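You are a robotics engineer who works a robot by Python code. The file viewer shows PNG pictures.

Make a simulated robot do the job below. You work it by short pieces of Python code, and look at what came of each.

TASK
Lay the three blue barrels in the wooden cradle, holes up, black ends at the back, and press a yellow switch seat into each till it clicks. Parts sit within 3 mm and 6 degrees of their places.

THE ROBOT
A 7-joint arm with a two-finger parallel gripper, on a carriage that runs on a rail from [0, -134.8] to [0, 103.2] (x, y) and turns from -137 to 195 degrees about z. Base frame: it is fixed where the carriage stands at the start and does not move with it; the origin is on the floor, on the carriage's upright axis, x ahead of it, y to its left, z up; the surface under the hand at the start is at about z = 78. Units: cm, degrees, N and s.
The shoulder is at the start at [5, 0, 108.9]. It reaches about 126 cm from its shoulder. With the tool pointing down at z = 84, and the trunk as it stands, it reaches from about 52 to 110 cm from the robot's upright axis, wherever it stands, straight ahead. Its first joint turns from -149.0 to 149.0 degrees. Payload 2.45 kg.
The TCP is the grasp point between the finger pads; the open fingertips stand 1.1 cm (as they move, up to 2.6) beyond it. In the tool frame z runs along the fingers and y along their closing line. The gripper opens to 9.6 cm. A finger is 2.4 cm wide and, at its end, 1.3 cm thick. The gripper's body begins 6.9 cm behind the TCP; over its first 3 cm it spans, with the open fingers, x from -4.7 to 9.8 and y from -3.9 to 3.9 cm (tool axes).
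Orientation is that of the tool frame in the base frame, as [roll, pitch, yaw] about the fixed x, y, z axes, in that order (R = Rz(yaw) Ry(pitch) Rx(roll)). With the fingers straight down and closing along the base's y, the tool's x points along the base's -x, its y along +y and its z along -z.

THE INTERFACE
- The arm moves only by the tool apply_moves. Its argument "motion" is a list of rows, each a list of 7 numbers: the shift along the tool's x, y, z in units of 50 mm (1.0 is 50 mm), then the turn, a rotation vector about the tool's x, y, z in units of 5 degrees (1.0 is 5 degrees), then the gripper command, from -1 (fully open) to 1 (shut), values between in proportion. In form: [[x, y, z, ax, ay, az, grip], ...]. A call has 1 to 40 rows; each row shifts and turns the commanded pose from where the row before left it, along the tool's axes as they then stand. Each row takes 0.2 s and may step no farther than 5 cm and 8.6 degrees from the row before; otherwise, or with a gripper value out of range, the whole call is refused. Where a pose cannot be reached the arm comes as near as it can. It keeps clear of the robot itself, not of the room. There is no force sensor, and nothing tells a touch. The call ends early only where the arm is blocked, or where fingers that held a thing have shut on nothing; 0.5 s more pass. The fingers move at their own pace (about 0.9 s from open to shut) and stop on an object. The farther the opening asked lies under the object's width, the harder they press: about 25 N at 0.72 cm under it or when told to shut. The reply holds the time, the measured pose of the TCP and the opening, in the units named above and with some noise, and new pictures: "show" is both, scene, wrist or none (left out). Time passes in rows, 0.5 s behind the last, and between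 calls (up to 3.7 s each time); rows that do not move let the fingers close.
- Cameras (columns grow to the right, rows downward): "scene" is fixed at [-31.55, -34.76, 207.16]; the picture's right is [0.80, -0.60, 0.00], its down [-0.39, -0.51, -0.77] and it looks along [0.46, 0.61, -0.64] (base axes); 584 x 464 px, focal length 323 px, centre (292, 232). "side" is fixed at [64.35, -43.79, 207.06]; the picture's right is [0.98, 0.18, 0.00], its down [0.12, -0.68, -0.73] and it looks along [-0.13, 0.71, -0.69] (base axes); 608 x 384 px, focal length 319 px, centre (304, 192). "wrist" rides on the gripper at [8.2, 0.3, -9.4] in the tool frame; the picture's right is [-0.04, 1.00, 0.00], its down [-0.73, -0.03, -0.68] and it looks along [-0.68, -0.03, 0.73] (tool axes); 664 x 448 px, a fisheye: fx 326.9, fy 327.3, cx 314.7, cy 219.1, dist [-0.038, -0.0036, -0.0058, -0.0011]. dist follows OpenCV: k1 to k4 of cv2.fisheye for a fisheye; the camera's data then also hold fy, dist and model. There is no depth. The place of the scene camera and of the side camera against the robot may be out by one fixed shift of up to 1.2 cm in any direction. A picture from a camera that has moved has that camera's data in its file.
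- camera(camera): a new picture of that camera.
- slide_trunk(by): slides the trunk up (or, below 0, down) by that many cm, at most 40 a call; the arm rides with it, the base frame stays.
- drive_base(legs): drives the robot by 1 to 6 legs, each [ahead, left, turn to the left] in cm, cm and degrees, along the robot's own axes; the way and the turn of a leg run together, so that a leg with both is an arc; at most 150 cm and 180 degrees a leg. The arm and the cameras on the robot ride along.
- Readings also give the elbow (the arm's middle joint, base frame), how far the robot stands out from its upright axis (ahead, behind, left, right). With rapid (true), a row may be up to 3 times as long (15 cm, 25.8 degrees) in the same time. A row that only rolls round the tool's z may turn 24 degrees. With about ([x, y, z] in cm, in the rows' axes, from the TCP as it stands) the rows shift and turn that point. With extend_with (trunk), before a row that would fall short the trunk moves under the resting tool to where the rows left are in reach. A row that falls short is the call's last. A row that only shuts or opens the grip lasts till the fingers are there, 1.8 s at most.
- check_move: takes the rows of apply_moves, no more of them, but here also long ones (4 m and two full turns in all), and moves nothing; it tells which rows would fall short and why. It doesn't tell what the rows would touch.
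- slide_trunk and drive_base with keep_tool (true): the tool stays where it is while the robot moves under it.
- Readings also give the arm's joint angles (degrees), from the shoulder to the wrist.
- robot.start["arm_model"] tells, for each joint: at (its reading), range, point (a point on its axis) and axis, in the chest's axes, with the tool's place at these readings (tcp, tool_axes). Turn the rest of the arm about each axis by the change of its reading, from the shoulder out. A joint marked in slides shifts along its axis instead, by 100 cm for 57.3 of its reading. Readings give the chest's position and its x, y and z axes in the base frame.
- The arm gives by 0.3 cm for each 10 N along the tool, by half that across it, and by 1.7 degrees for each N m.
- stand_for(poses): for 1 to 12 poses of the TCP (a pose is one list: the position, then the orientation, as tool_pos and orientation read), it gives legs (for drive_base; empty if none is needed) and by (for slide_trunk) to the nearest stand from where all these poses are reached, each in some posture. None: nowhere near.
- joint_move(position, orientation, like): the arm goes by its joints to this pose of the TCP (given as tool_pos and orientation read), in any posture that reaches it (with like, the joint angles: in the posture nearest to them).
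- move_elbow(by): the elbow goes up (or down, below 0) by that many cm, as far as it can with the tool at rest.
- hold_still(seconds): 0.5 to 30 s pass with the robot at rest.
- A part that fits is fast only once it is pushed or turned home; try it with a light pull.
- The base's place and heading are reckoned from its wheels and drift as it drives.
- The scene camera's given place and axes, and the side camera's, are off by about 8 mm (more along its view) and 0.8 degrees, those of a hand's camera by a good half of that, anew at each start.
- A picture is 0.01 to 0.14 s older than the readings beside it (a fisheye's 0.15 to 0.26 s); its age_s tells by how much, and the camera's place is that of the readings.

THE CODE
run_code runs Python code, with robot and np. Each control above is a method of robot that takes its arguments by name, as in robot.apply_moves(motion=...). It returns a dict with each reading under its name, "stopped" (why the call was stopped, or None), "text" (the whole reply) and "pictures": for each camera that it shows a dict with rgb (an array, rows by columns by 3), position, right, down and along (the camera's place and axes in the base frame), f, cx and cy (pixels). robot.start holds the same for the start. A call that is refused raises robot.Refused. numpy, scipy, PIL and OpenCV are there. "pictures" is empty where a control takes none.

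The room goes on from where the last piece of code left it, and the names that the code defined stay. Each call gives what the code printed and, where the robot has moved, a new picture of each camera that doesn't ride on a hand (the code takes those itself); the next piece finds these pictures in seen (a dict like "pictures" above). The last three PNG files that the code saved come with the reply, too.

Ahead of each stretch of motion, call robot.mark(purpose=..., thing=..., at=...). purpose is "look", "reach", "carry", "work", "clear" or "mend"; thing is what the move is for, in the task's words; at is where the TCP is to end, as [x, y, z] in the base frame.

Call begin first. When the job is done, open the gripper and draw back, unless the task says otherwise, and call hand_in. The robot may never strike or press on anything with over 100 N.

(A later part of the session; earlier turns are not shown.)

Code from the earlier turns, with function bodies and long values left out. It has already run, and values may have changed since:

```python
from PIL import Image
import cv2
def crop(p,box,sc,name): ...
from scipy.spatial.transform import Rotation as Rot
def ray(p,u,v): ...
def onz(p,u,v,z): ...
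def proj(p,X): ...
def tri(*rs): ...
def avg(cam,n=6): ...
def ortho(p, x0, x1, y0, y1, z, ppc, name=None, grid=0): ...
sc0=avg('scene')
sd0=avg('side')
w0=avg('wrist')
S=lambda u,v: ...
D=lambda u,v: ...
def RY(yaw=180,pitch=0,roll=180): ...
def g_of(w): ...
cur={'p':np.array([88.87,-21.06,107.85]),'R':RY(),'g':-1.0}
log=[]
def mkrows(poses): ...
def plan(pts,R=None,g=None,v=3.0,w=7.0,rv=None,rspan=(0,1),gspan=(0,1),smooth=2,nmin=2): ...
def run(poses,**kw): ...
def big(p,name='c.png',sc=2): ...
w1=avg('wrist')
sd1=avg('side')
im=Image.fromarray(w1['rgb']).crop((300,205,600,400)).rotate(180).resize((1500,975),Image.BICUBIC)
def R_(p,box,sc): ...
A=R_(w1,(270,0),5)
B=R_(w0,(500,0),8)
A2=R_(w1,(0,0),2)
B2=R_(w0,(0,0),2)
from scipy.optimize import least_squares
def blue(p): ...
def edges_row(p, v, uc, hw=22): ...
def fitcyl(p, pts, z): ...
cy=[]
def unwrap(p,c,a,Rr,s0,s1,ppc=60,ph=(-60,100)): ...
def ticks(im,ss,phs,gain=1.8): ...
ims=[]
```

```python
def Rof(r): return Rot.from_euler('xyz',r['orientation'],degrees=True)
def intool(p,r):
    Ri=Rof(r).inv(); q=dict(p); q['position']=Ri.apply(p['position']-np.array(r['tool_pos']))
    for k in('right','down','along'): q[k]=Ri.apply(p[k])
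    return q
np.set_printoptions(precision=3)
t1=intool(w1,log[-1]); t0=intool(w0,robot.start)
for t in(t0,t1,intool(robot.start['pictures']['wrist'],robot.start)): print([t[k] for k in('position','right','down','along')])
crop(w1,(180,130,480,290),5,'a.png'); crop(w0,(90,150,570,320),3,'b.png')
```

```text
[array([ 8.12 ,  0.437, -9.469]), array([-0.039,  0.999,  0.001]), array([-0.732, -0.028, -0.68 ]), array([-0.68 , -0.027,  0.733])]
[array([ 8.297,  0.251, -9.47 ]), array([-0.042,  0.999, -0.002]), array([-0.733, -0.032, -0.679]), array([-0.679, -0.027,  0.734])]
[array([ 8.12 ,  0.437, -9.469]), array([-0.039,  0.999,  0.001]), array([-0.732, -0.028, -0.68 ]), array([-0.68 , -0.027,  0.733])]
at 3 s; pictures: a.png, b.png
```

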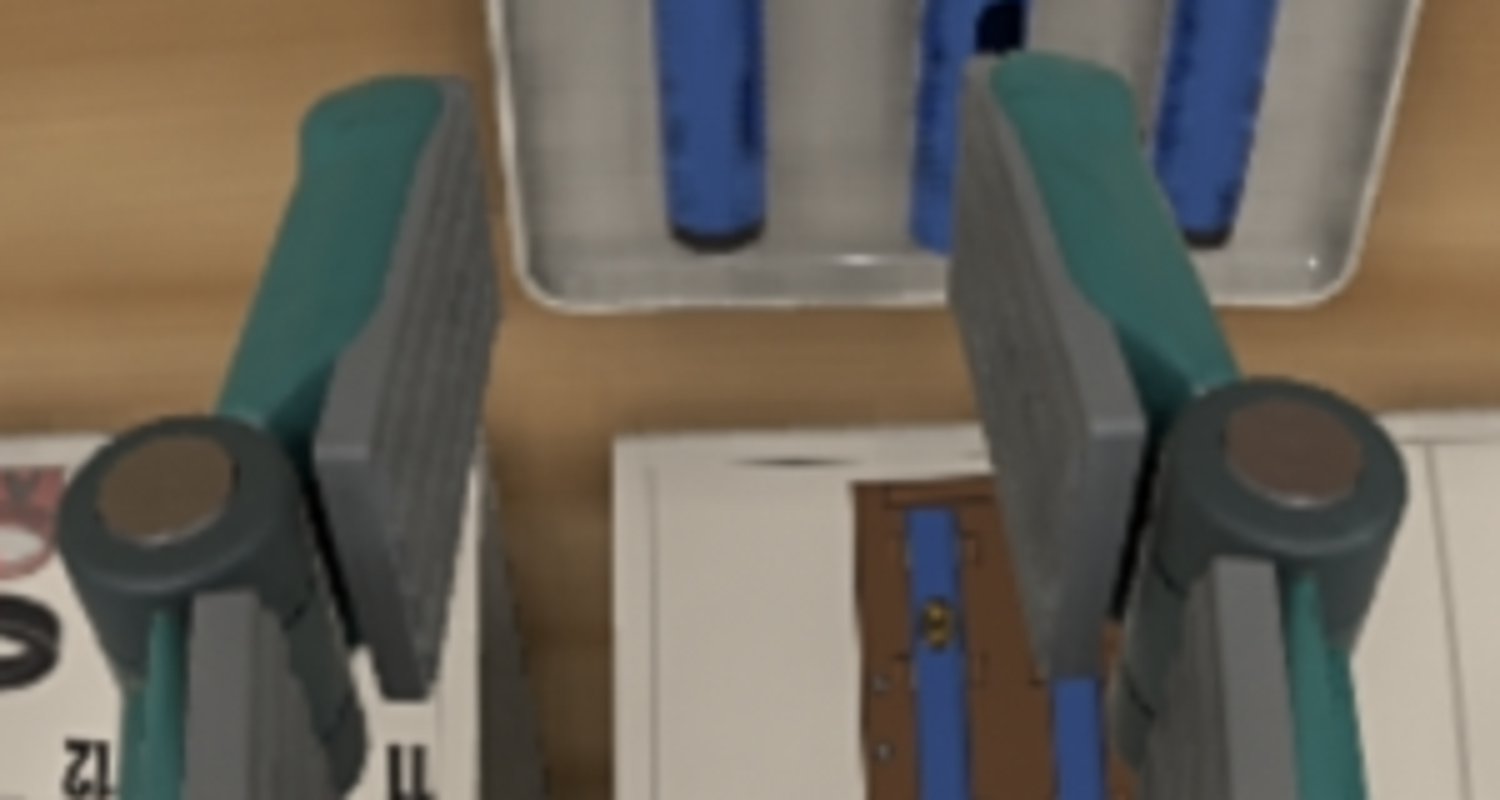

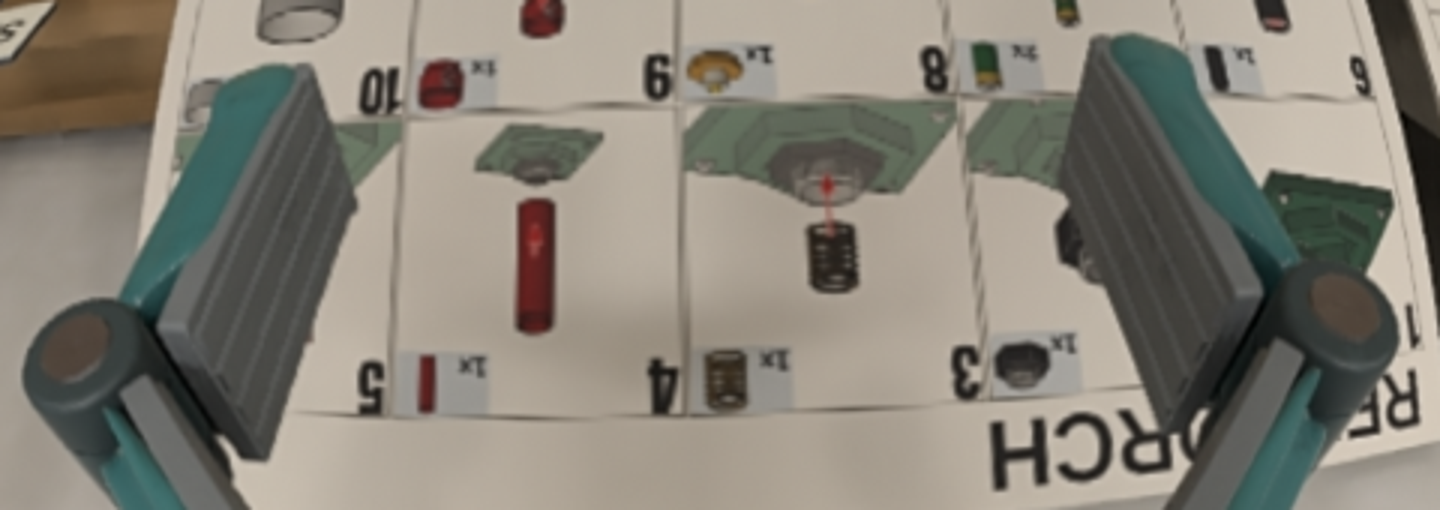

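```python
TC=dict(t1); TC['position']=np.array([8.2,0.32,-9.43])
M=np.array([[-.0405,.999,0],[-.7325,-.03,-.6795],[-.6795,-.027,.7335]]); U,_,Vt=np.linalg.svd(M); M=U@Vt
TC['right'],TC['down'],TC['along']=M
def onax(r,k,val): o,d=r; return o+d*(val-o[k])/d[k]
A=R_(TC,(180,130),5);B=R_(TC,(90,150),3)
def pair(F,a,b,gap):
    (o,d1),(_,d2)=F(*a),F(*b)
    n=(d1+d2)*[1,0,1]; n/=np.linalg.norm(n); e1=d1/(d1@n); e2=d2/(d2@n); t=gap/(e2[1]-e1[1])
    return o+e1*t,o+e2*t
print('tip near',pair(A,(470,80),(963,60),3.79),pair(B,(312,66),(1091,38),9.6))
print('tip far',pair(A,(502,305),(948,290),3.79),pair(B,(357,205),(1058,178),9.6))
print('root near',pair(A,(365,455),(1092,428),3.79),pair(B,(188,328),(1233,292),9.6))
print('root far',pair(A,(430,698),(1045,678),3.79),pair(B,(268,460),(1165,432),9.6))
print('knuckle',onax(A(58,520),0,1.2),onax(A(1408,480),0,1.2),onax(A(165,487),0,1.3),onax(A(1293,447),0,1.3),onax(B(75,347),0,1.3),onax(B(1343,303),0,1.3))
print('tip outer',onax(A(302,125),0,1.0),onax(A(1135,95),0,1.0))
```

```text
tip near (array([ 2.014, -1.511,  1.472]), array([2.047, 2.279, 1.491])) (array([ 1.949, -4.417,  0.102]), array([1.994, 5.183, 0.131]))
tip far (array([-0.215, -1.496,  1.505]), array([-0.205,  2.294,  1.513])) (array([-0.344, -4.388,  0.063]), array([-0.283,  5.212,  0.118]))
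root near (array([ 2.53 , -1.53 , -3.291]), array([ 2.55 ,  2.26 , -3.273])) (array([ 2.076, -4.408, -4.23 ]), array([ 2.105,  5.192, -4.196]))
root far (array([ 0.412, -1.51 , -3.218]), array([ 0.419,  2.28 , -3.209])) (array([-0.064, -4.374, -4.262]), array([-0.057,  5.226, -4.252]))
knuckle [ 1.2   -3.98  -2.383] [ 1.2    4.794 -2.387] [ 1.3   -3.233 -2.204] [ 1.3    4.007 -2.145] [ 1.3   -6.435 -3.884] [ 1.3    7.269 -3.795]
tip outer [ 1.    -3.251  2.65 ] [1.    4.076 2.73 ]
at 3 s; pictures: none, as the robot has not moved
```

```python
CAL={'d':np.array([-0.87,-0.39,1.0]),'r':np.zeros(3)}
def toolR(p):
    W=np.array([p['right'],p['down'],p['along']]); U,_,Vt=np.linalg.svd(W.T@M); return U@Vt
def fix(p,cal=None):
    cal=cal or CAL; Rt=toolR(p); q=dict(p); q['position']=p['position']+Rt@cal['d']
    W=(Rt@Rot.from_rotvec(cal['r']).as_matrix()@M.T).T; q['right'],q['down'],q['along']=W; return q
def tcp_of(p): return p['position']-toolR(p)@TC['position']
crop(w1,(490,0,630,90),9,'a.png')
crop(sd0,(290,244,346,298),16,'b.png')
crop(sc0,(316,258,378,308),16,'c.png')
```

```text
at 3 s; pictures: a.png, b.png, c.png
```

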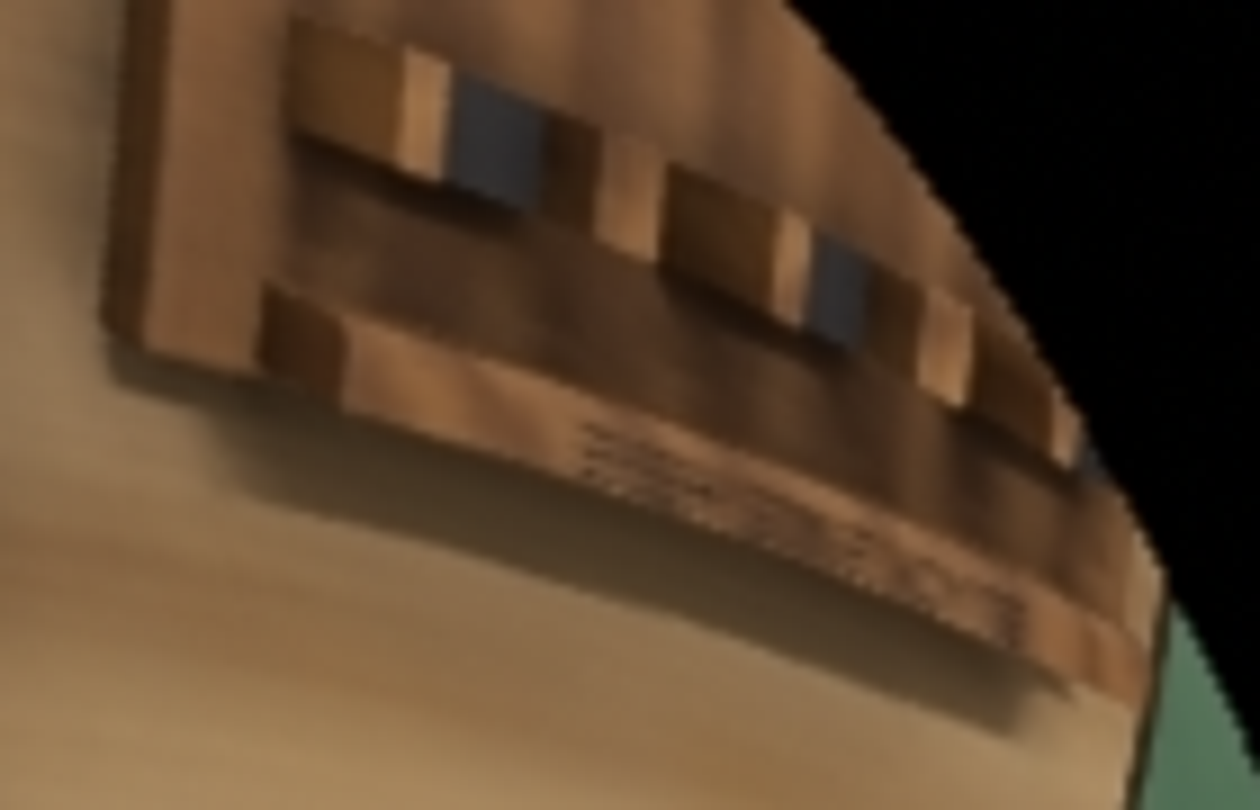

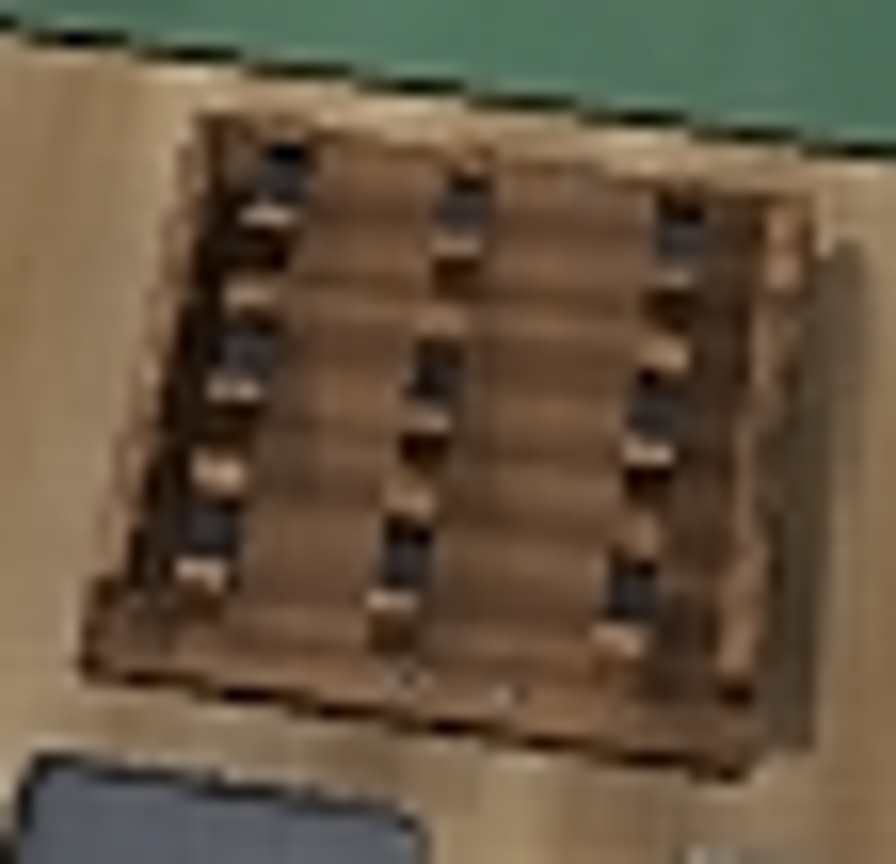

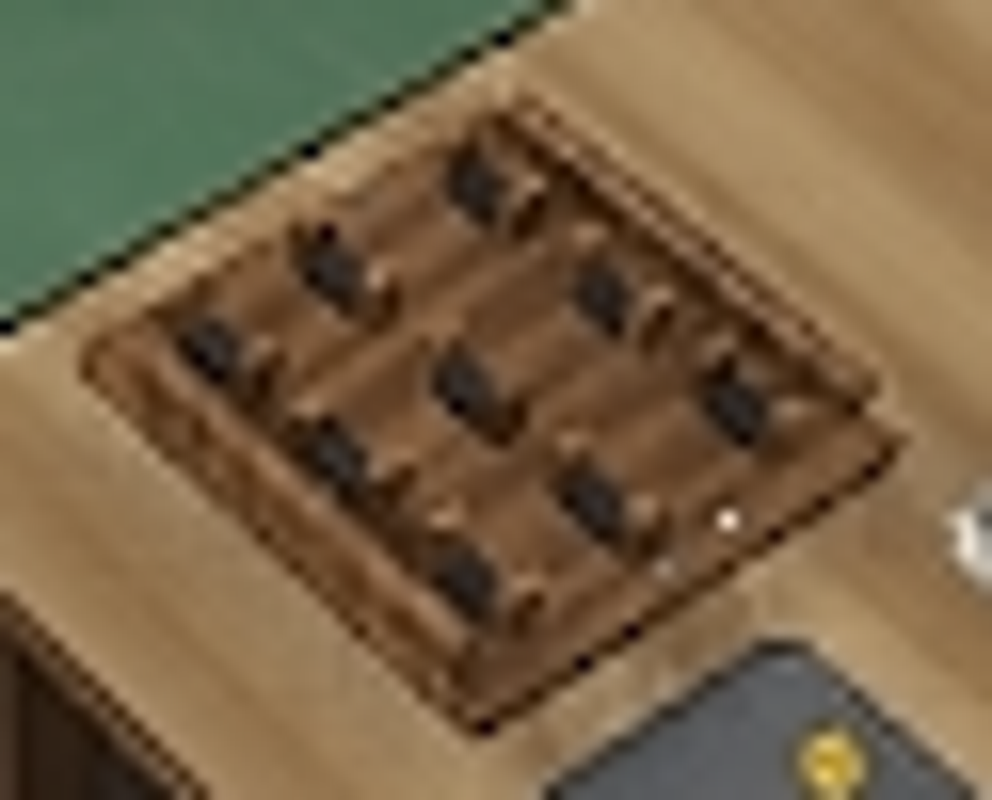

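```python
f1=fix(w1); A=R_(f1,(490,0),9)
p0=onax(A(103,320),2,78.0); p1=onax(A(145,345),1,p0[1]); print('plate',p0,p1); zp=p1[2]
q0=onax(A(288,135),2,zp); q1=onax(A(397,168),1,q0[1]); print('post',q0,q1)
q2=onax(A(657,262),2,q1[2]); print('far post top',q2); yc=(q0[1]+q2[1])/2
for hw in(1.1,1.2,1.3): print(hw,onax(A(442,182),1,yc-hw),onax(A(597,232),1,yc+hw),onax(A(530,210),1,yc+hw))
print('post2',onax(A(772,318),2,q1[2]),onax(A(968,405),2,q1[2]),onax(A(1050,455),2,q1[2]),onax(A(405,48),2,q1[2]))
b0=onax(A(255,375),2,zp); b1=onax(A(342,410),1,b0[1]); print('wall',b0,b1,onax(A(347,315),2,b1[2]),onax(A(1140,640),2,b1[2]))
f0=fix(w0);A=R_(f1,(270,0),5);B=R_(f0,(500,0),8);A2=R_(f1,(0,0),2)
print(tri(A2(607,436),B(197,510)),tri(A(880,945),B(830,495)))
```

```text
plate [66.224 27.531 78.   ] [66.277 27.531 78.971]
post [63.291 29.177 78.971] [63.193 29.177 81.144]
far post top [63.112 33.224 81.144]
1.1 [63.178 30.1   80.785] [63.055 32.3   81.038] [63.141 32.3   79.737]
1.2 [63.175 30.    80.915] [63.058 32.4   80.922] [63.144 32.4   79.615]
1.3 [63.172 29.9   81.045] [63.06  32.5   80.806] [63.146 32.5   79.493]
post2 [63.171 35.31  81.144] [63.014 39.394 81.144] [63.065 41.403 81.144] [61.766 29.156 81.144]
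wall [66.301 29.085 78.971] [66.189 29.085 80.774] [65.086 28.981 80.774] [64.997 44.826 80.774]
(array([89.572,  6.995, 78.076]), [0.018, 0.018]) (array([84.551, 23.688, 79.229]), [0.056, 0.056])
at 3 s; pictures: none, as the robot has not moved
```

```python
def lean(phi,yaw=0,flip=False):  # hand leans toward +y by phi; barrel axis turned by yaw
    return Rot.from_euler('z',yaw,degrees=True)*Rot.from_euler('x',-phi,degrees=True)*RY(0 if flip else 180)
Rg=lean(9,0.4); ax=np.array([76.75,9.56,79.3])
r=run(plan([ax-Rg.apply([0,0,2.15+3.5])],R=Rg,g=g_of(3.2),v=3))
w2=avg('wrist'); big(w2); print(tcp_of(w2),Rot.from_matrix(toolR(w2)).as_euler('xyz',degrees=True))
```

```text
cmd [76.744 10.444 84.88 ] [-171.     0.  -179.6] | got [76.64, 10.51, 85.02] [-170.8, -0.2, -179.6] gap 3.19 stopped None J [-11.0, 88.0, 6.4, 9.1, -8.9, -89.9, 10.8] t 4.9
[76.796 10.664 84.887] [-170.899   -0.159 -179.635]
at 5 s; pictures: scene, side, c.png
```

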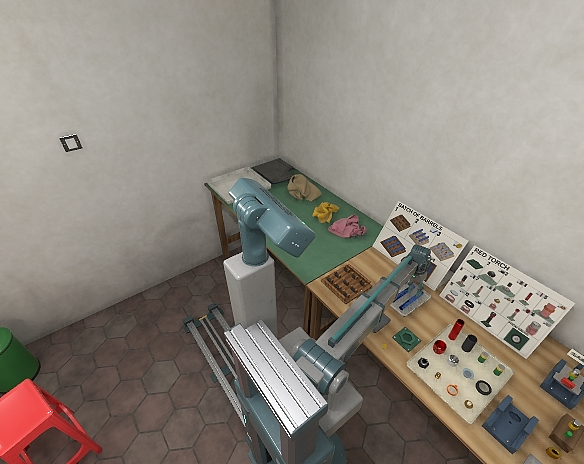

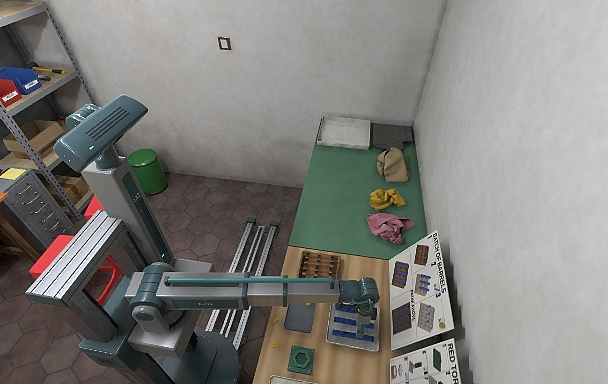

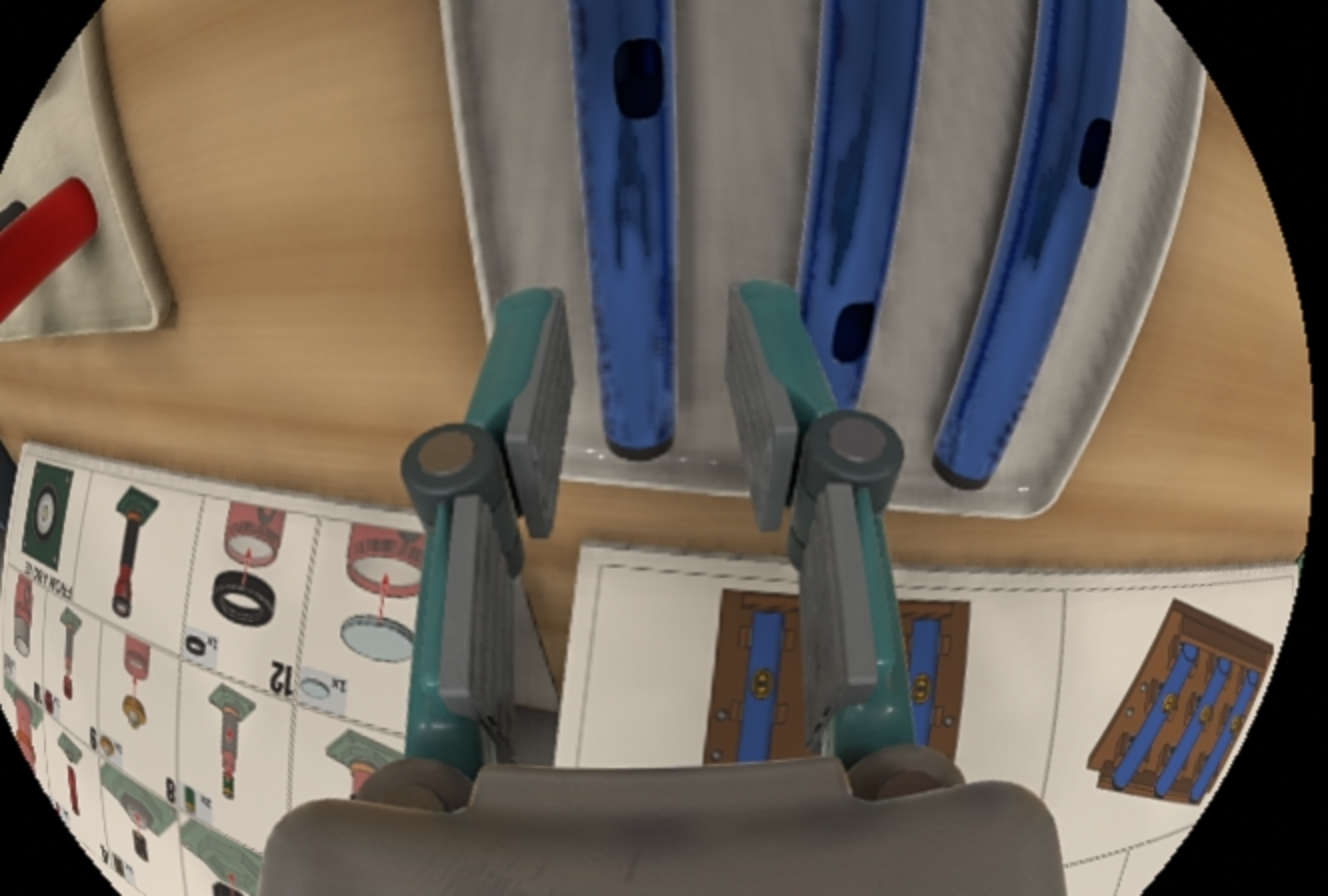

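```python
def fitcyl(p,pts,z=None,Rr=None,x=77.):
    rs=[ray(p,u,v) for u,v,s_ in pts]; sg=np.array([q[2] for q in pts])
    mid=np.mean([onax(q,2,z or 79.5) for q in rs],0)
    def res(t):
        c=np.array([x,t[0],z if Rr is None else t[2]]); a=np.array([np.cos(t[1]),np.sin(t[1]),0]); rr=t[2] if Rr is None else Rr
        o=[]
        for (O,d),s_ in zip(rs,sg):
            n=np.cross(a,d); n/=np.linalg.norm(n); o.append((O-c)@n-s_*rr)
        return o
    f=least_squares(res,[mid[1],0,1.06 if Rr is None else 79.5],loss='soft_l1',f_scale=0.02,x_scale=[1,.01,1]); return f.x*[1,57.3,1],np.std(f.fun)
def sil(p,guide,vs):
    gv=[g[1] for g in guide]; gu=[g[0] for g in guide]; pts=[]
    for v in vs:
        l,r_=edges_row(p,v,np.interp(v,gv,gu)); pts+=[(l,v,-1),(r_,v,1)]
    return pts
f2=fix(w2)
c2=[sil(w2,[(298,0),(312,215)],range(2,212,3)),sil(w2,[(436,0),(422,140)],range(2,135,3)),sil(w2,[(540,0),(525,100),(490,210)],list(range(2,55,3))+list(range(100,210,3)))]
for a,b in zip(cy,c2):
    for z in(79.0,79.3,79.6): print(z,fitcyl(f1,a,z),fitcyl(f2,b,z))
def blob(p,u,v,thr=None,ch=2,hw=30):
    f=p['rgb'][...,ch].astype(np.float32); u0,v0=max(0,int(u-hw)),max(0,int(v-hw)); sub=cv2.resize(f[v0:int(v+hw),u0:int(u+hw)],None,fx=8,fy=8,interpolation=cv2.INTER_CUBIC)
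    m=(sub<thr).astype(np.uint8); n,lab=cv2.connectedComponents(m); k=lab[int((v-v0+.5)*8),int((u-u0+.5)*8)]
    c=max(cv2.findContours((lab==k).astype(np.uint8),cv2.RETR_EXTERNAL,cv2.CHAIN_APPROX_NONE)[0],key=len)[:,0]
    return (c+.5)/8-.5+[u0,v0]
ims=[]
for b,s0 in zip(c2,(-7.3,-1.5,-7.3)):
    (y,yaw,Rr),e=fitcyl(f2,b,79.3)
    ims.append(ticks(*unwrap(f2,np.array([77,y,79.3]),[np.cos(np.radians(yaw)),np.sin(np.radians(yaw)),0],Rr,s0,s0+4,140)))
Image.fromarray(np.hstack(ims)).save('a.png')
im=Image.fromarray(w2['rgb']).crop((345,285,645,405)).rotate(180).resize((1500,600),Image.BICUBIC); im.save('c.png')
```

```text
79.0 (array([9.557, 0.445, 1.073]), np.float64(0.015184851619252884)) (array([9.381, 0.282, 1.039]), np.float64(0.011403886405829747))
79.3 (array([9.558, 0.445, 1.061]), np.float64(0.01502396619862992)) (array([9.434, 0.282, 1.017]), np.float64(0.011163467573569898))
79.6 (array([9.559, 0.445, 1.05 ]), np.float64(0.014863101447667658)) (array([9.488, 0.282, 0.995]), np.float64(0.010923062296805425))
79.0 (array([14.859, -0.573,  1.075]), np.float64(0.01812466109843101)) (array([14.606, -0.612,  1.046]), np.float64(0.007736698007898151))
79.3 (array([14.802, -0.573,  1.064]), np.float64(0.0179330072050343)) (array([14.547, -0.612,  1.024]), np.float64(0.007573597479314451))
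79.6 (array([14.745, -0.573,  1.052]), np.float64(0.017741359804694726)) (array([14.488, -0.612,  1.002]), np.float64(0.007410506533514153))
79.0 (array([20.004, -0.651,  1.071]), np.float64(0.037012624548778454)) (array([19.67 , -0.753,  1.043]), np.float64(0.009730104106383981))
79.3 (array([19.893, -0.651,  1.06 ]), np.float64(0.03661984316884035)) (array([19.504, -0.753,  1.021]), np.float64(0.00952488456449571))
79.6 (array([19.781, -0.651,  1.049]), np.float64(0.036227074216215994)) (array([19.337, -0.752,  0.999]), np.float64(0.009319682110031655))
at 5 s; pictures: a.png, c.png
```

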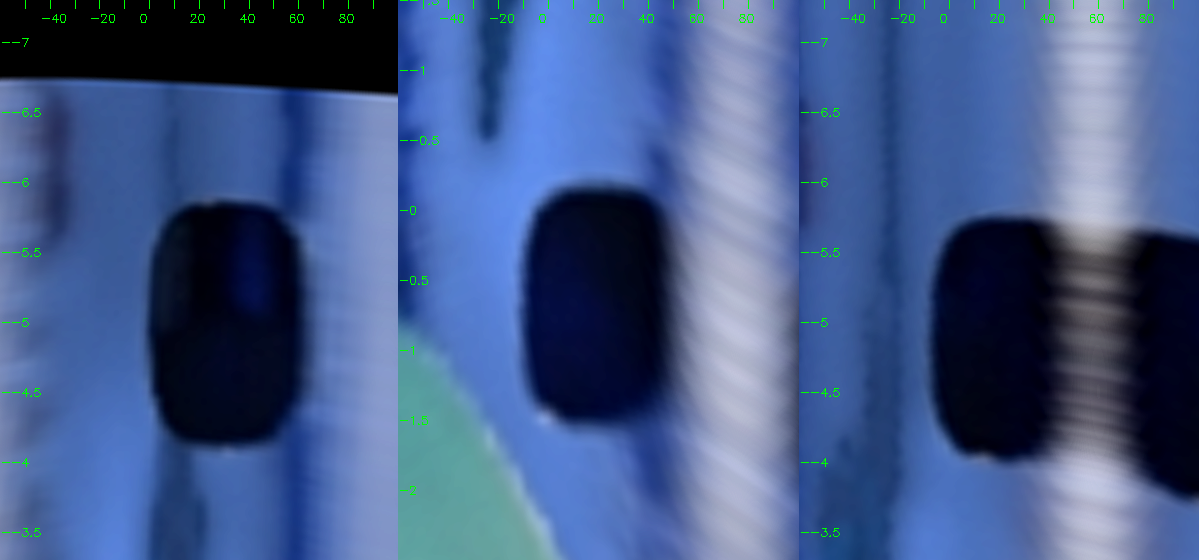

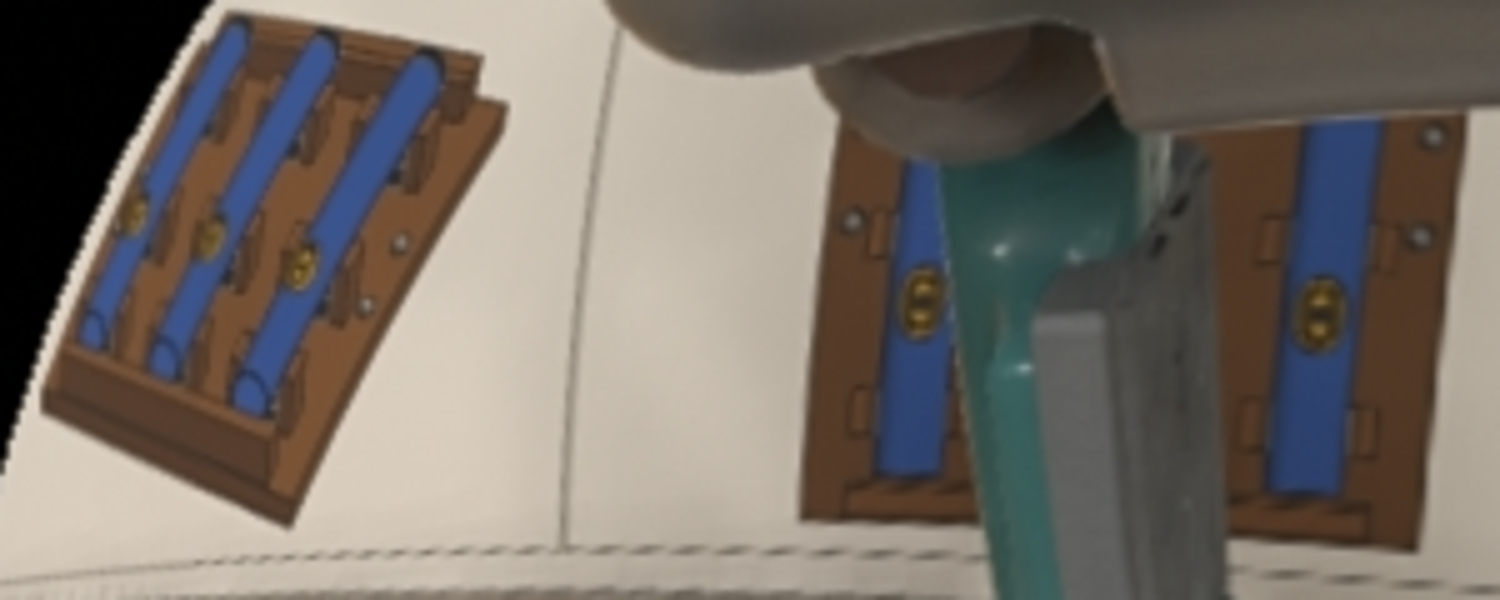

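```python
sift=cv2.SIFT_create(contrastThreshold=0.015)
def feats(p):
    g=cv2.resize(cv2.cvtColor(p['rgb'],cv2.COLOR_RGB2GRAY),None,fx=2,fy=2,interpolation=cv2.INTER_CUBIC)
    m=np.zeros(g.shape,np.uint8); cv2.circle(m,(629,438),670,255,-1); m[750:,250:1070]=0
    k,d=sift.detectAndCompute(g,m); return (np.array([q.pt for q in k])-.25+.5)/2-.5,d
V=[]
def addview(p,r,cmd=None):
    P=[tcp_of(p),np.array(r['tool_pos'])]; Rm=Rot.concatenate([Rot.from_matrix(toolR(p)),Rof(r)]).mean()
    V.append({'rgb':p['rgb'],'p':np.mean(P,0),'R':Rm,'f':feats(p),'cmd':cur['p'].copy() if cmd is None else np.array(cmd)}); return len(V)-1
def camof(pos,R,rgb=None,cal=None):
    cal=cal or CAL; q=dict(TC); q['rgb']=rgb; Rt=R.as_matrix(); q['position']=pos+Rt@(TC['position']+cal['d'])
    q['right'],q['down'],q['along']=(Rt@Rot.from_rotvec(cal['r']).as_matrix()@M.T).T; return q
def vc(i): return camof(V[i].get('pb',V[i]['p']),V[i].get('Rb',V[i]['R']),V[i]['rgb'])
addview(w0,robot.start,[88.87,-21.06,107.85]);addview(w1,log[0],[70,9.5,99]);addview(w2,log[1])
def match(i,j,tol=0.25):
    (p,d),(q,e)=V[i]['f'],V[j]['f']; out=[]; a,b=vc(i),vc(j)
    for m,n in cv2.BFMatcher().knnMatch(d,e,k=2):
        if m.distance<.8*n.distance and np.linalg.norm(p[m.queryIdx]-q[m.trainIdx])>3:
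            X,er=tri(ray(a,*p[m.queryIdx]),ray(b,*q[m.trainIdx]))
            if er[0]<tol and 75<X[2]<100 and np.linalg.norm(X-a['position'])>11: out.append((i,j,p[m.queryIdx],q[m.trainIdx]))
    return out
MS=[]
for i,j in[(0,1),(0,2),(1,2)]:
    m=match(i,j); print(i,j,len(m)); MS+=m
h1=blob(w1,324.5,79.5,55,hw=14);h2=blob(w2,319,39,45)
for a,b in[((607,436),(581,544)),((95,446),(23,442)),((1144,420),(1298,564)),((649,160),(639,78.5))]:
    MS.append((1,2,np.array(a)/2-.5,np.array(b)/2-.5))
K=np.array([[TC['f'],0,TC['cx']],[0,TC['fy'],TC['cy']],[0,0,1]])
def dirs(uv):
    n=cv2.fisheye.undistortPoints(np.array(uv,float).reshape(-1,1,2),K,np.array(TC['dist'],float))[:,0]; d=np.c_[n,np.ones(len(n))]; return d/np.linalg.norm(d,axis=1)[:,None]
FP=[((180+u/5-.5,130+v/5-.5),sx,sy*3.79/2,1) for u,v,sx,sy in[(470,80,1,-1),(963,60,1,1),(502,305,-1,-1),(948,290,-1,1)]]+[((90+u/3-.5,150+v/3-.5),sx,sy*4.8,0) for u,v,sx,sy in[(312,66,1,-1),(1091,38,1,1),(357,205,-1,-1),(1058,178,-1,1)]]
def BA(MS,wf=1.0,sp=0.07,sr=0.1,store=True):
    n=len(V); I=np.array([m[0] for m in MS]);J=np.array([m[1] for m in MS]); D1=dirs([m[2] for m in MS]);D2=dirs([m[3] for m in MS])
    def un(x):
        cal={'d':x[:3],'r':np.radians(x[3:6])}; P=[V[i]['p']+x[8+6*i:11+6*i] for i in range(n)]; Rs=[Rot.from_rotvec(np.radians(x[11+6*i:14+6*i]))*V[i]['R'] for i in range(n)]
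        return cal,P,Rs
    def res(x):
        cal,P,Rs=un(x); cs=[camof(P[i],Rs[i],None,cal) for i in range(n)]
        O=np.array([c['position'] for c in cs]); W=np.array([[c['right'],c['down'],c['along']] for c in cs])
        a=np.einsum('ni,nij->nj',D1,W[I]);b=np.einsum('ni,nij->nj',D2,W[J]);t=O[J]-O[I]
        e=np.sum(np.cross(a,b)*t,1)/np.sqrt(np.sum(np.cross(t,a)**2,1)+np.sum(np.cross(t,b)**2,1))*327/0.35
        e=np.sign(e)*np.sqrt(2*np.log1p(e**2/2))
        tc=camof(np.zeros(3),Rot.identity(),None,cal)
        fe=(proj(tc,[[sx*x[6],y,x[7] if k else 1.1] for _,sx,y,k in FP])-np.array([q[0] for q in FP])).ravel()*wf
        pr=x[8:].reshape(n,6)/[sp,sp,sp,sr,sr,sr]
        return np.r_[e,fe,pr.ravel(),x[3:6]/0.5,x[:3]/1.0]
    f=least_squares(res,np.r_[CAL['d'],np.degrees(CAL['r']),1.12,2.5,np.zeros(6*n)])
    sd=np.sqrt(np.diag(np.linalg.pinv(f.jac.T@f.jac)))
    print('cal',f.x[:8],'sd',sd[:8],'med px',np.median(abs(f.fun[:len(MS)]))*.35,'finger',np.std(f.fun[len(MS):len(MS)+16])/wf)
    if store:
        cal,P,Rs=un(f.x); CAL.update(cal)
        for i in range(n): V[i]['pb'],V[i]['Rb']=P[i],Rs[i]
    return f
BA(MS,0.01,store=False); f=BA(MS); print(f.x[8:].reshape(-1,6))
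for v in V: print(v['p']-v['cmd'],v['pb']-v['cmd'])
for m in MS[-4:]: print(tri(ray(vc(m[0]),*m[2]),ray(vc(m[1]),*m[3])))
for a,b in zip(cy,c2):
    for z in(79.0,79.3): print(z,fitcyl(vc(1),a,z)[0],fitcyl(vc(2),b,z)[0])
```

```text
0 1 41
0 2 28
1 2 88
cal [-0.003 -0.601  0.079  0.269 -0.485  0.611  1.256  2.656] sd [0.934 0.69  0.627 0.221 0.28  0.194 1.881 4.18 ] med px 0.2089482862643843 finger 6.976620602520378
cal [-0.776 -0.214  1.047  0.434 -0.36   0.692  1.141  2.588] sd [0.057 0.052 0.052 0.174 0.259 0.168 0.018 0.05 ] med px 0.20936198578919707 finger 0.38736392857479934
[[ 0.005 -0.023  0.002 -0.034  0.001  0.043]
 [ 0.058 -0.027 -0.038 -0.151  0.059  0.003]
 [-0.062  0.05   0.036  0.154 -0.083 -0.049]]
[ 0.033  0.077 -0.008] [ 0.037  0.054 -0.006]
[-0.061  0.157  0.037] [-0.003  0.13  -0.001]
[-0.026  0.143  0.073] [-0.088  0.193  0.109]
(array([89.89 ,  6.528, 77.968]), [0.041, 0.041])
(array([ 88.823, -38.468,  78.386]), [0.009, 0.009])
(array([90.136, 48.734, 77.579]), [0.018, 0.018])
(array([72.014,  9.771, 79.466]), [0.011, 0.011])
79.0 [ 9.286 -0.209  1.072] [ 9.319 -0.47   1.046]
79.3 [ 9.291 -0.209  1.06 ] [ 9.375 -0.47   1.024]
79.0 [14.58  -1.156  1.071] [14.578 -1.165  1.049]
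79.3 [14.526 -1.156  1.06 ] [14.521 -1.165  1.027]
79.0 [19.692 -1.175  1.066] [19.654 -1.113  1.045]
79.3 [19.584 -1.174  1.055] [19.49  -1.113  1.023]
at 5 s; pictures: none, as the robot has not moved
```

```python
OFF=np.array([-0.02,0.13,0.03]); cur['p']=cur['p']+OFF
for v in V: v['cmd']=v['cmd']+OFF
Rg=lean(9,-0.2); ax=np.array([77.1,9.3,78.87]); tg=ax-Rg.apply([0,0,2.2])
robot.mark(purpose='reach',thing='blue barrel',at=list(map(float,tg)))
r=run(plan([tg],R=Rg,g=g_of(2.9),v=1.5))
w3=avg('wrist'); big(w3); i3=addview(w3,r); print(V[-1]['p']-V[-1]['cmd'])
for i in(0,1,2): MS+=match(i,3)
f=BA(MS)
c3=[sil(w3,[(296,0),(308,235)],list(range(2,125,3))+list(range(140,230,3))),sil(w3,[(470,0),(465,120)],range(2,120,3))]
for z in(78.6,78.9,79.2): print(z,[fitcyl(vc(k),c[0],z)[0] for k,c in((1,cy),(2,c2),(3,c3))],[fitcyl(vc(k),c[1],z)[0] for k,c in((1,cy),(2,c2),(3,c3))])
```

```text
cmd [77.101  9.644 81.043] [-171.     0.   179.8] | got [76.96, 9.62, 81.38] [-171.0, -0.1, 179.9] gap 2.92 stopped None J [-10.2, 85.1, 6.5, 9.2, -8.9, -86.9, 11.0] t 6.1
[-0.179  0.009  0.309]
cal [-0.845 -0.145  0.999  0.716  0.035  0.797  1.136  2.601] sd [0.051 0.046 0.049 0.149 0.219 0.159 0.018 0.05 ] med px 0.17002059691611227 finger 0.4401808245557593
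78.6 [array([ 9.187, -0.332,  1.085]), array([ 9.144, -0.53 ,  1.075]), array([ 9.153, -0.441,  1.088])] [array([14.538, -1.364,  1.084]), array([14.542, -1.359,  1.078]), array([14.605, -1.303,  1.092])]
78.9 [array([ 9.193, -0.331,  1.073]), array([ 9.201, -0.53 ,  1.053]), array([ 9.209, -0.44 ,  1.058])] [array([14.485, -1.364,  1.073]), array([14.486, -1.359,  1.056]), array([14.511, -1.303,  1.062])]
79.2 [array([ 9.199, -0.331,  1.062]), array([ 9.257, -0.53 ,  1.031]), array([ 9.265, -0.44 ,  1.029])] [array([14.433, -1.364,  1.062]), array([14.43 , -1.359,  1.034]), array([14.416, -1.303,  1.033])]
at 6 s; pictures: scene, side, c.png
```

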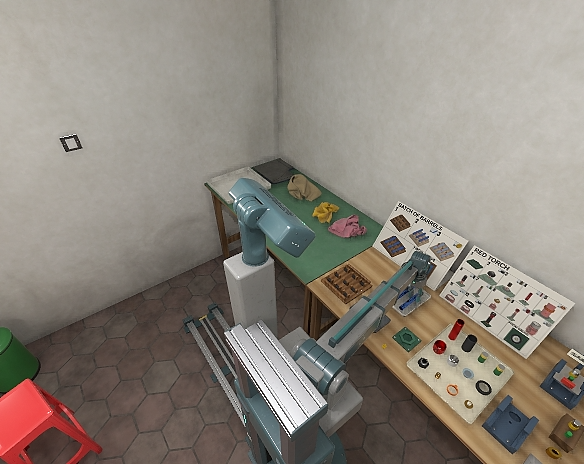

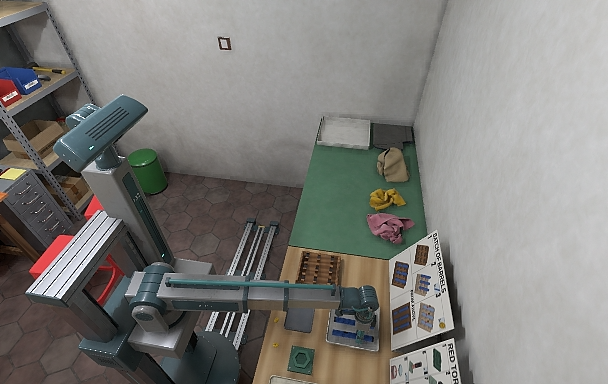

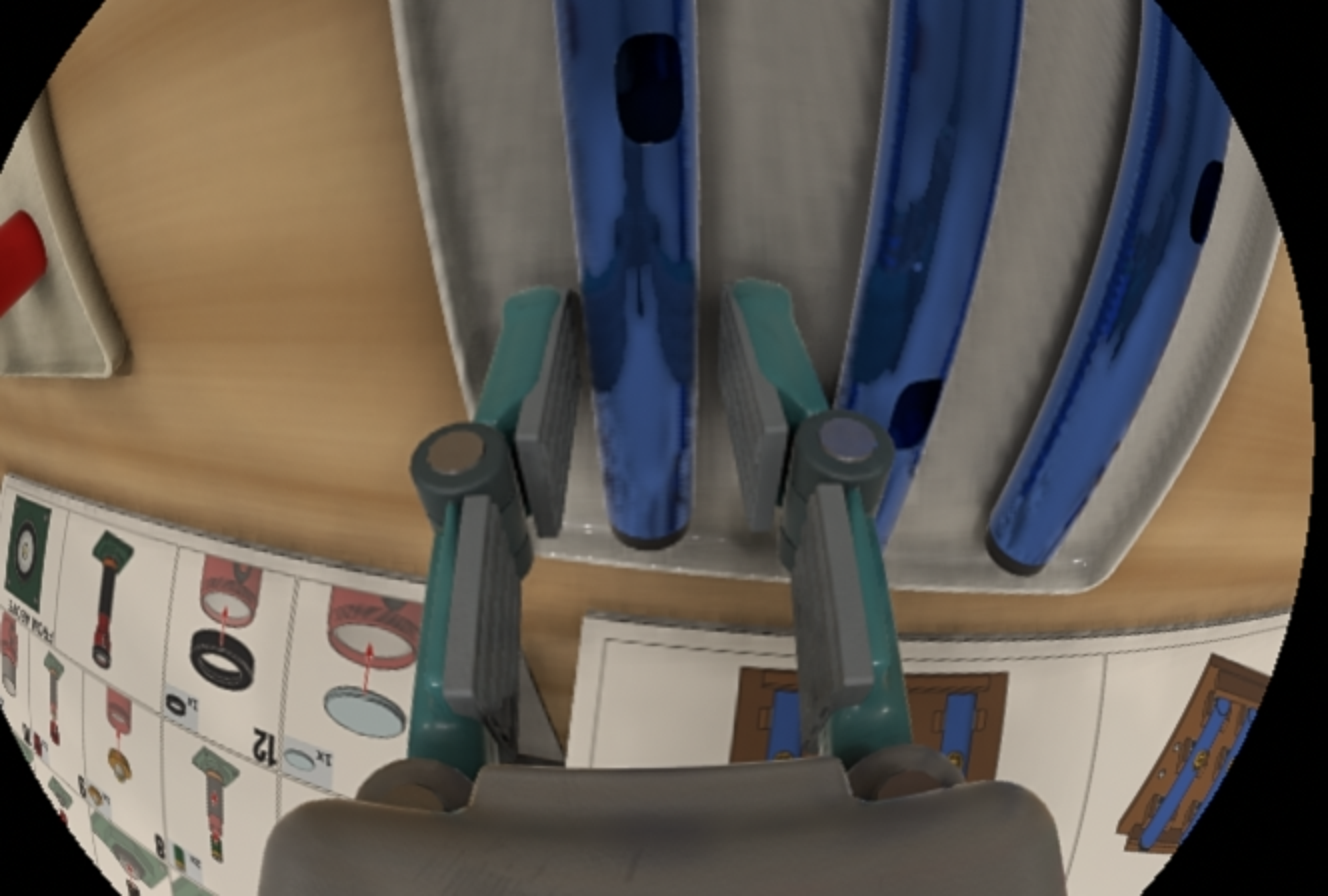

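```python
h3=blob(w3,325,44,42,hw=36)
def ends(h): 
    a=h[h[:,1]<h[:,1].min()+0.12*np.ptp(h[:,1])];b=h[h[:,1]>h[:,1].max()-0.12*np.ptp(h[:,1])]
    return (a[:,0].mean(),h[:,1].min()),(b[:,0].mean(),h[:,1].max())
def oncyl(p,uv,c,a,Rr):
    a=np.array(a,float);a/=np.linalg.norm(a); l=np.cross([0,0,1],a);l/=np.linalg.norm(l); up=np.cross(a,l)
    D=dirs(uv)@np.array([p['right'],p['down'],p['along']]); o=p['position']-c
    o2=np.array([o@l,o@up]); d2=np.c_[D@l,D@up]; A_=(d2**2).sum(1);B_=d2@o2;C_=o2@o2-Rr**2
    t=(-B_-np.sqrt(np.maximum(B_**2-A_*C_,0)))/A_; X=o+D*t[:,None]
    return X@a,np.degrees(np.arctan2(X@l,X@up))
for z in(78.7,78.9,79.1,79.3,79.5):
    o=[]
    for k,c,h in((1,cy,h1),(2,c2,h2),(3,c3,h3)):
        (y,yaw,Rr),e=fitcyl(vc(k),c[0],z); s_,ph=oncyl(vc(k),h,np.array([77,y,z]),[1,yaw/57.3,0],Rr)
        o.append([77+(s_.min()+s_.max())/2,np.ptp(s_),ph.min(),ph.max()])
    print(z,np.array(o).round(2).ravel())
print(f.x[8:].reshape(-1,6))
print([v['pb']-v['cmd'] for v in V])
print('card',tri(ray(vc(1),303,217.5),ray(vc(2),290,271.5),ray(vc(3),291.2,307.8)))
crop(w3,(230,120,420,300),6,'a.png')
ims=[np.array(Image.fromarray(w['rgb']).crop((295,v,355,v+40)).resize((480,320),Image.BICUBIC)) for w,v in((w1,160),(w2,205),(w3,250))]
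Image.fromarray(np.hstack(ims)).save('b.png')
```

```text
78.7 [71.84  1.8   1.79 58.58 71.83  1.83  0.56 62.63 71.83  1.86  0.47 63.16]
78.9 [71.78  1.79  1.79 58.59 71.79  1.8   0.56 62.63 71.79  1.82  0.47 63.17]
79.1 [71.71  1.78  1.79 58.59 71.76  1.78  0.56 62.63 71.75  1.79  0.47 63.17]
79.3 [71.65  1.77  1.79 58.59 71.72  1.75  0.56 62.63 71.71  1.76  0.47 63.17]
79.5 [71.58  1.75  1.79 58.59 71.68  1.73  0.56 62.63 71.67  1.72  0.47 63.17]
[[ 0.    -0.036  0.001 -0.031  0.001  0.023]
 [ 0.057 -0.022 -0.056 -0.144  0.072 -0.02 ]
 [-0.193 -0.038  0.024  0.192 -0.094 -0.007]
 [ 0.136  0.097  0.032 -0.07   0.024  0.007]]
[array([ 0.053, -0.089, -0.036]), array([ 0.016,  0.005, -0.049]), array([-0.199, -0.025,  0.067]), array([-0.043,  0.106,  0.34 ])]
card (array([89.612,  6.413, 77.962]), [0.046, 0.033, 0.014])
at 6 s; pictures: a.png, b.png
```

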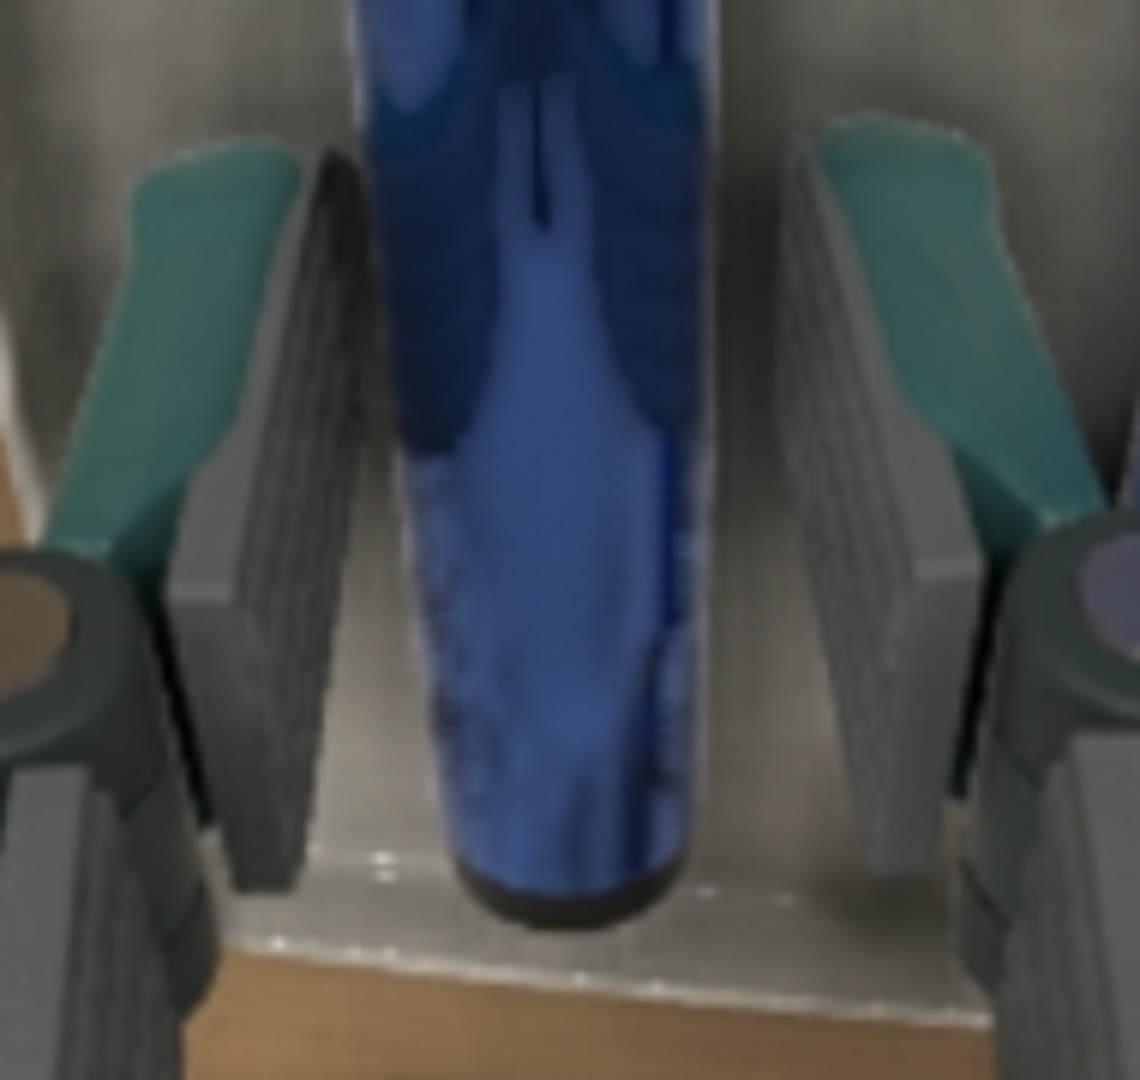

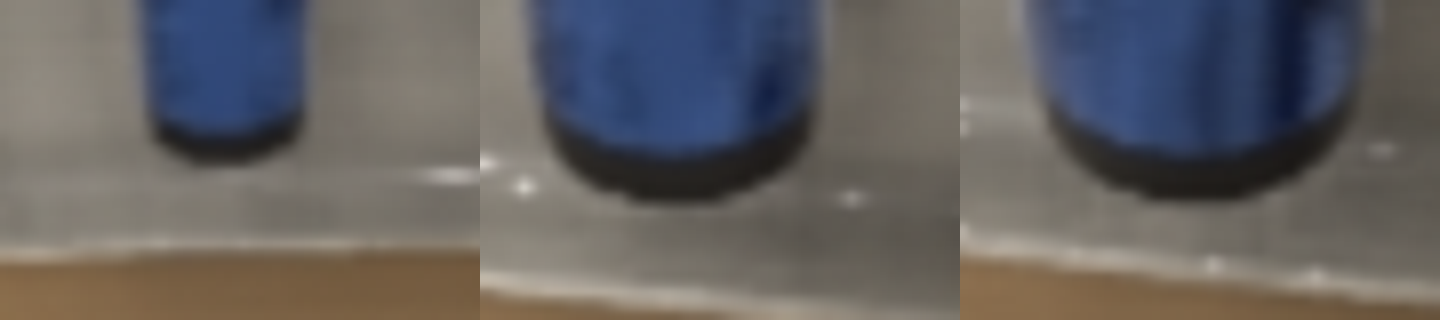

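```python
print(tri(ray(vc(1),295+228/8-.5,160+165/8-.5),ray(vc(2),295+195/8-.5,205+204/8-.5),ray(vc(3),295+240/8-.5,250+201/8-.5)))
tg=cur['p']+Rg.apply([0,-0.12,0.2])
r=run([(tg,Rg,g_of(2.9)),(tg,Rg,g_of(2.9)),(tg,Rg,1.0)])
w4=avg('wrist'); big(w4); print(tcp_of(w4))
```

```text
(array([82.836,  9.244, 79.738]), [0.095, 0.027, 0.073])
cmd [77.101  9.494 80.864] [-171.     0.   179.8] | got [77.02, 9.45, 81.19] [-171.6, 0.1, 179.7] gap 2.22 stopped None J [-10.0, 85.1, 6.5, 9.2, -8.3, -86.6, 10.7] t 6.9
[77.045  9.61  81.29 ]
at 7 s; pictures: scene, side, c.png
```

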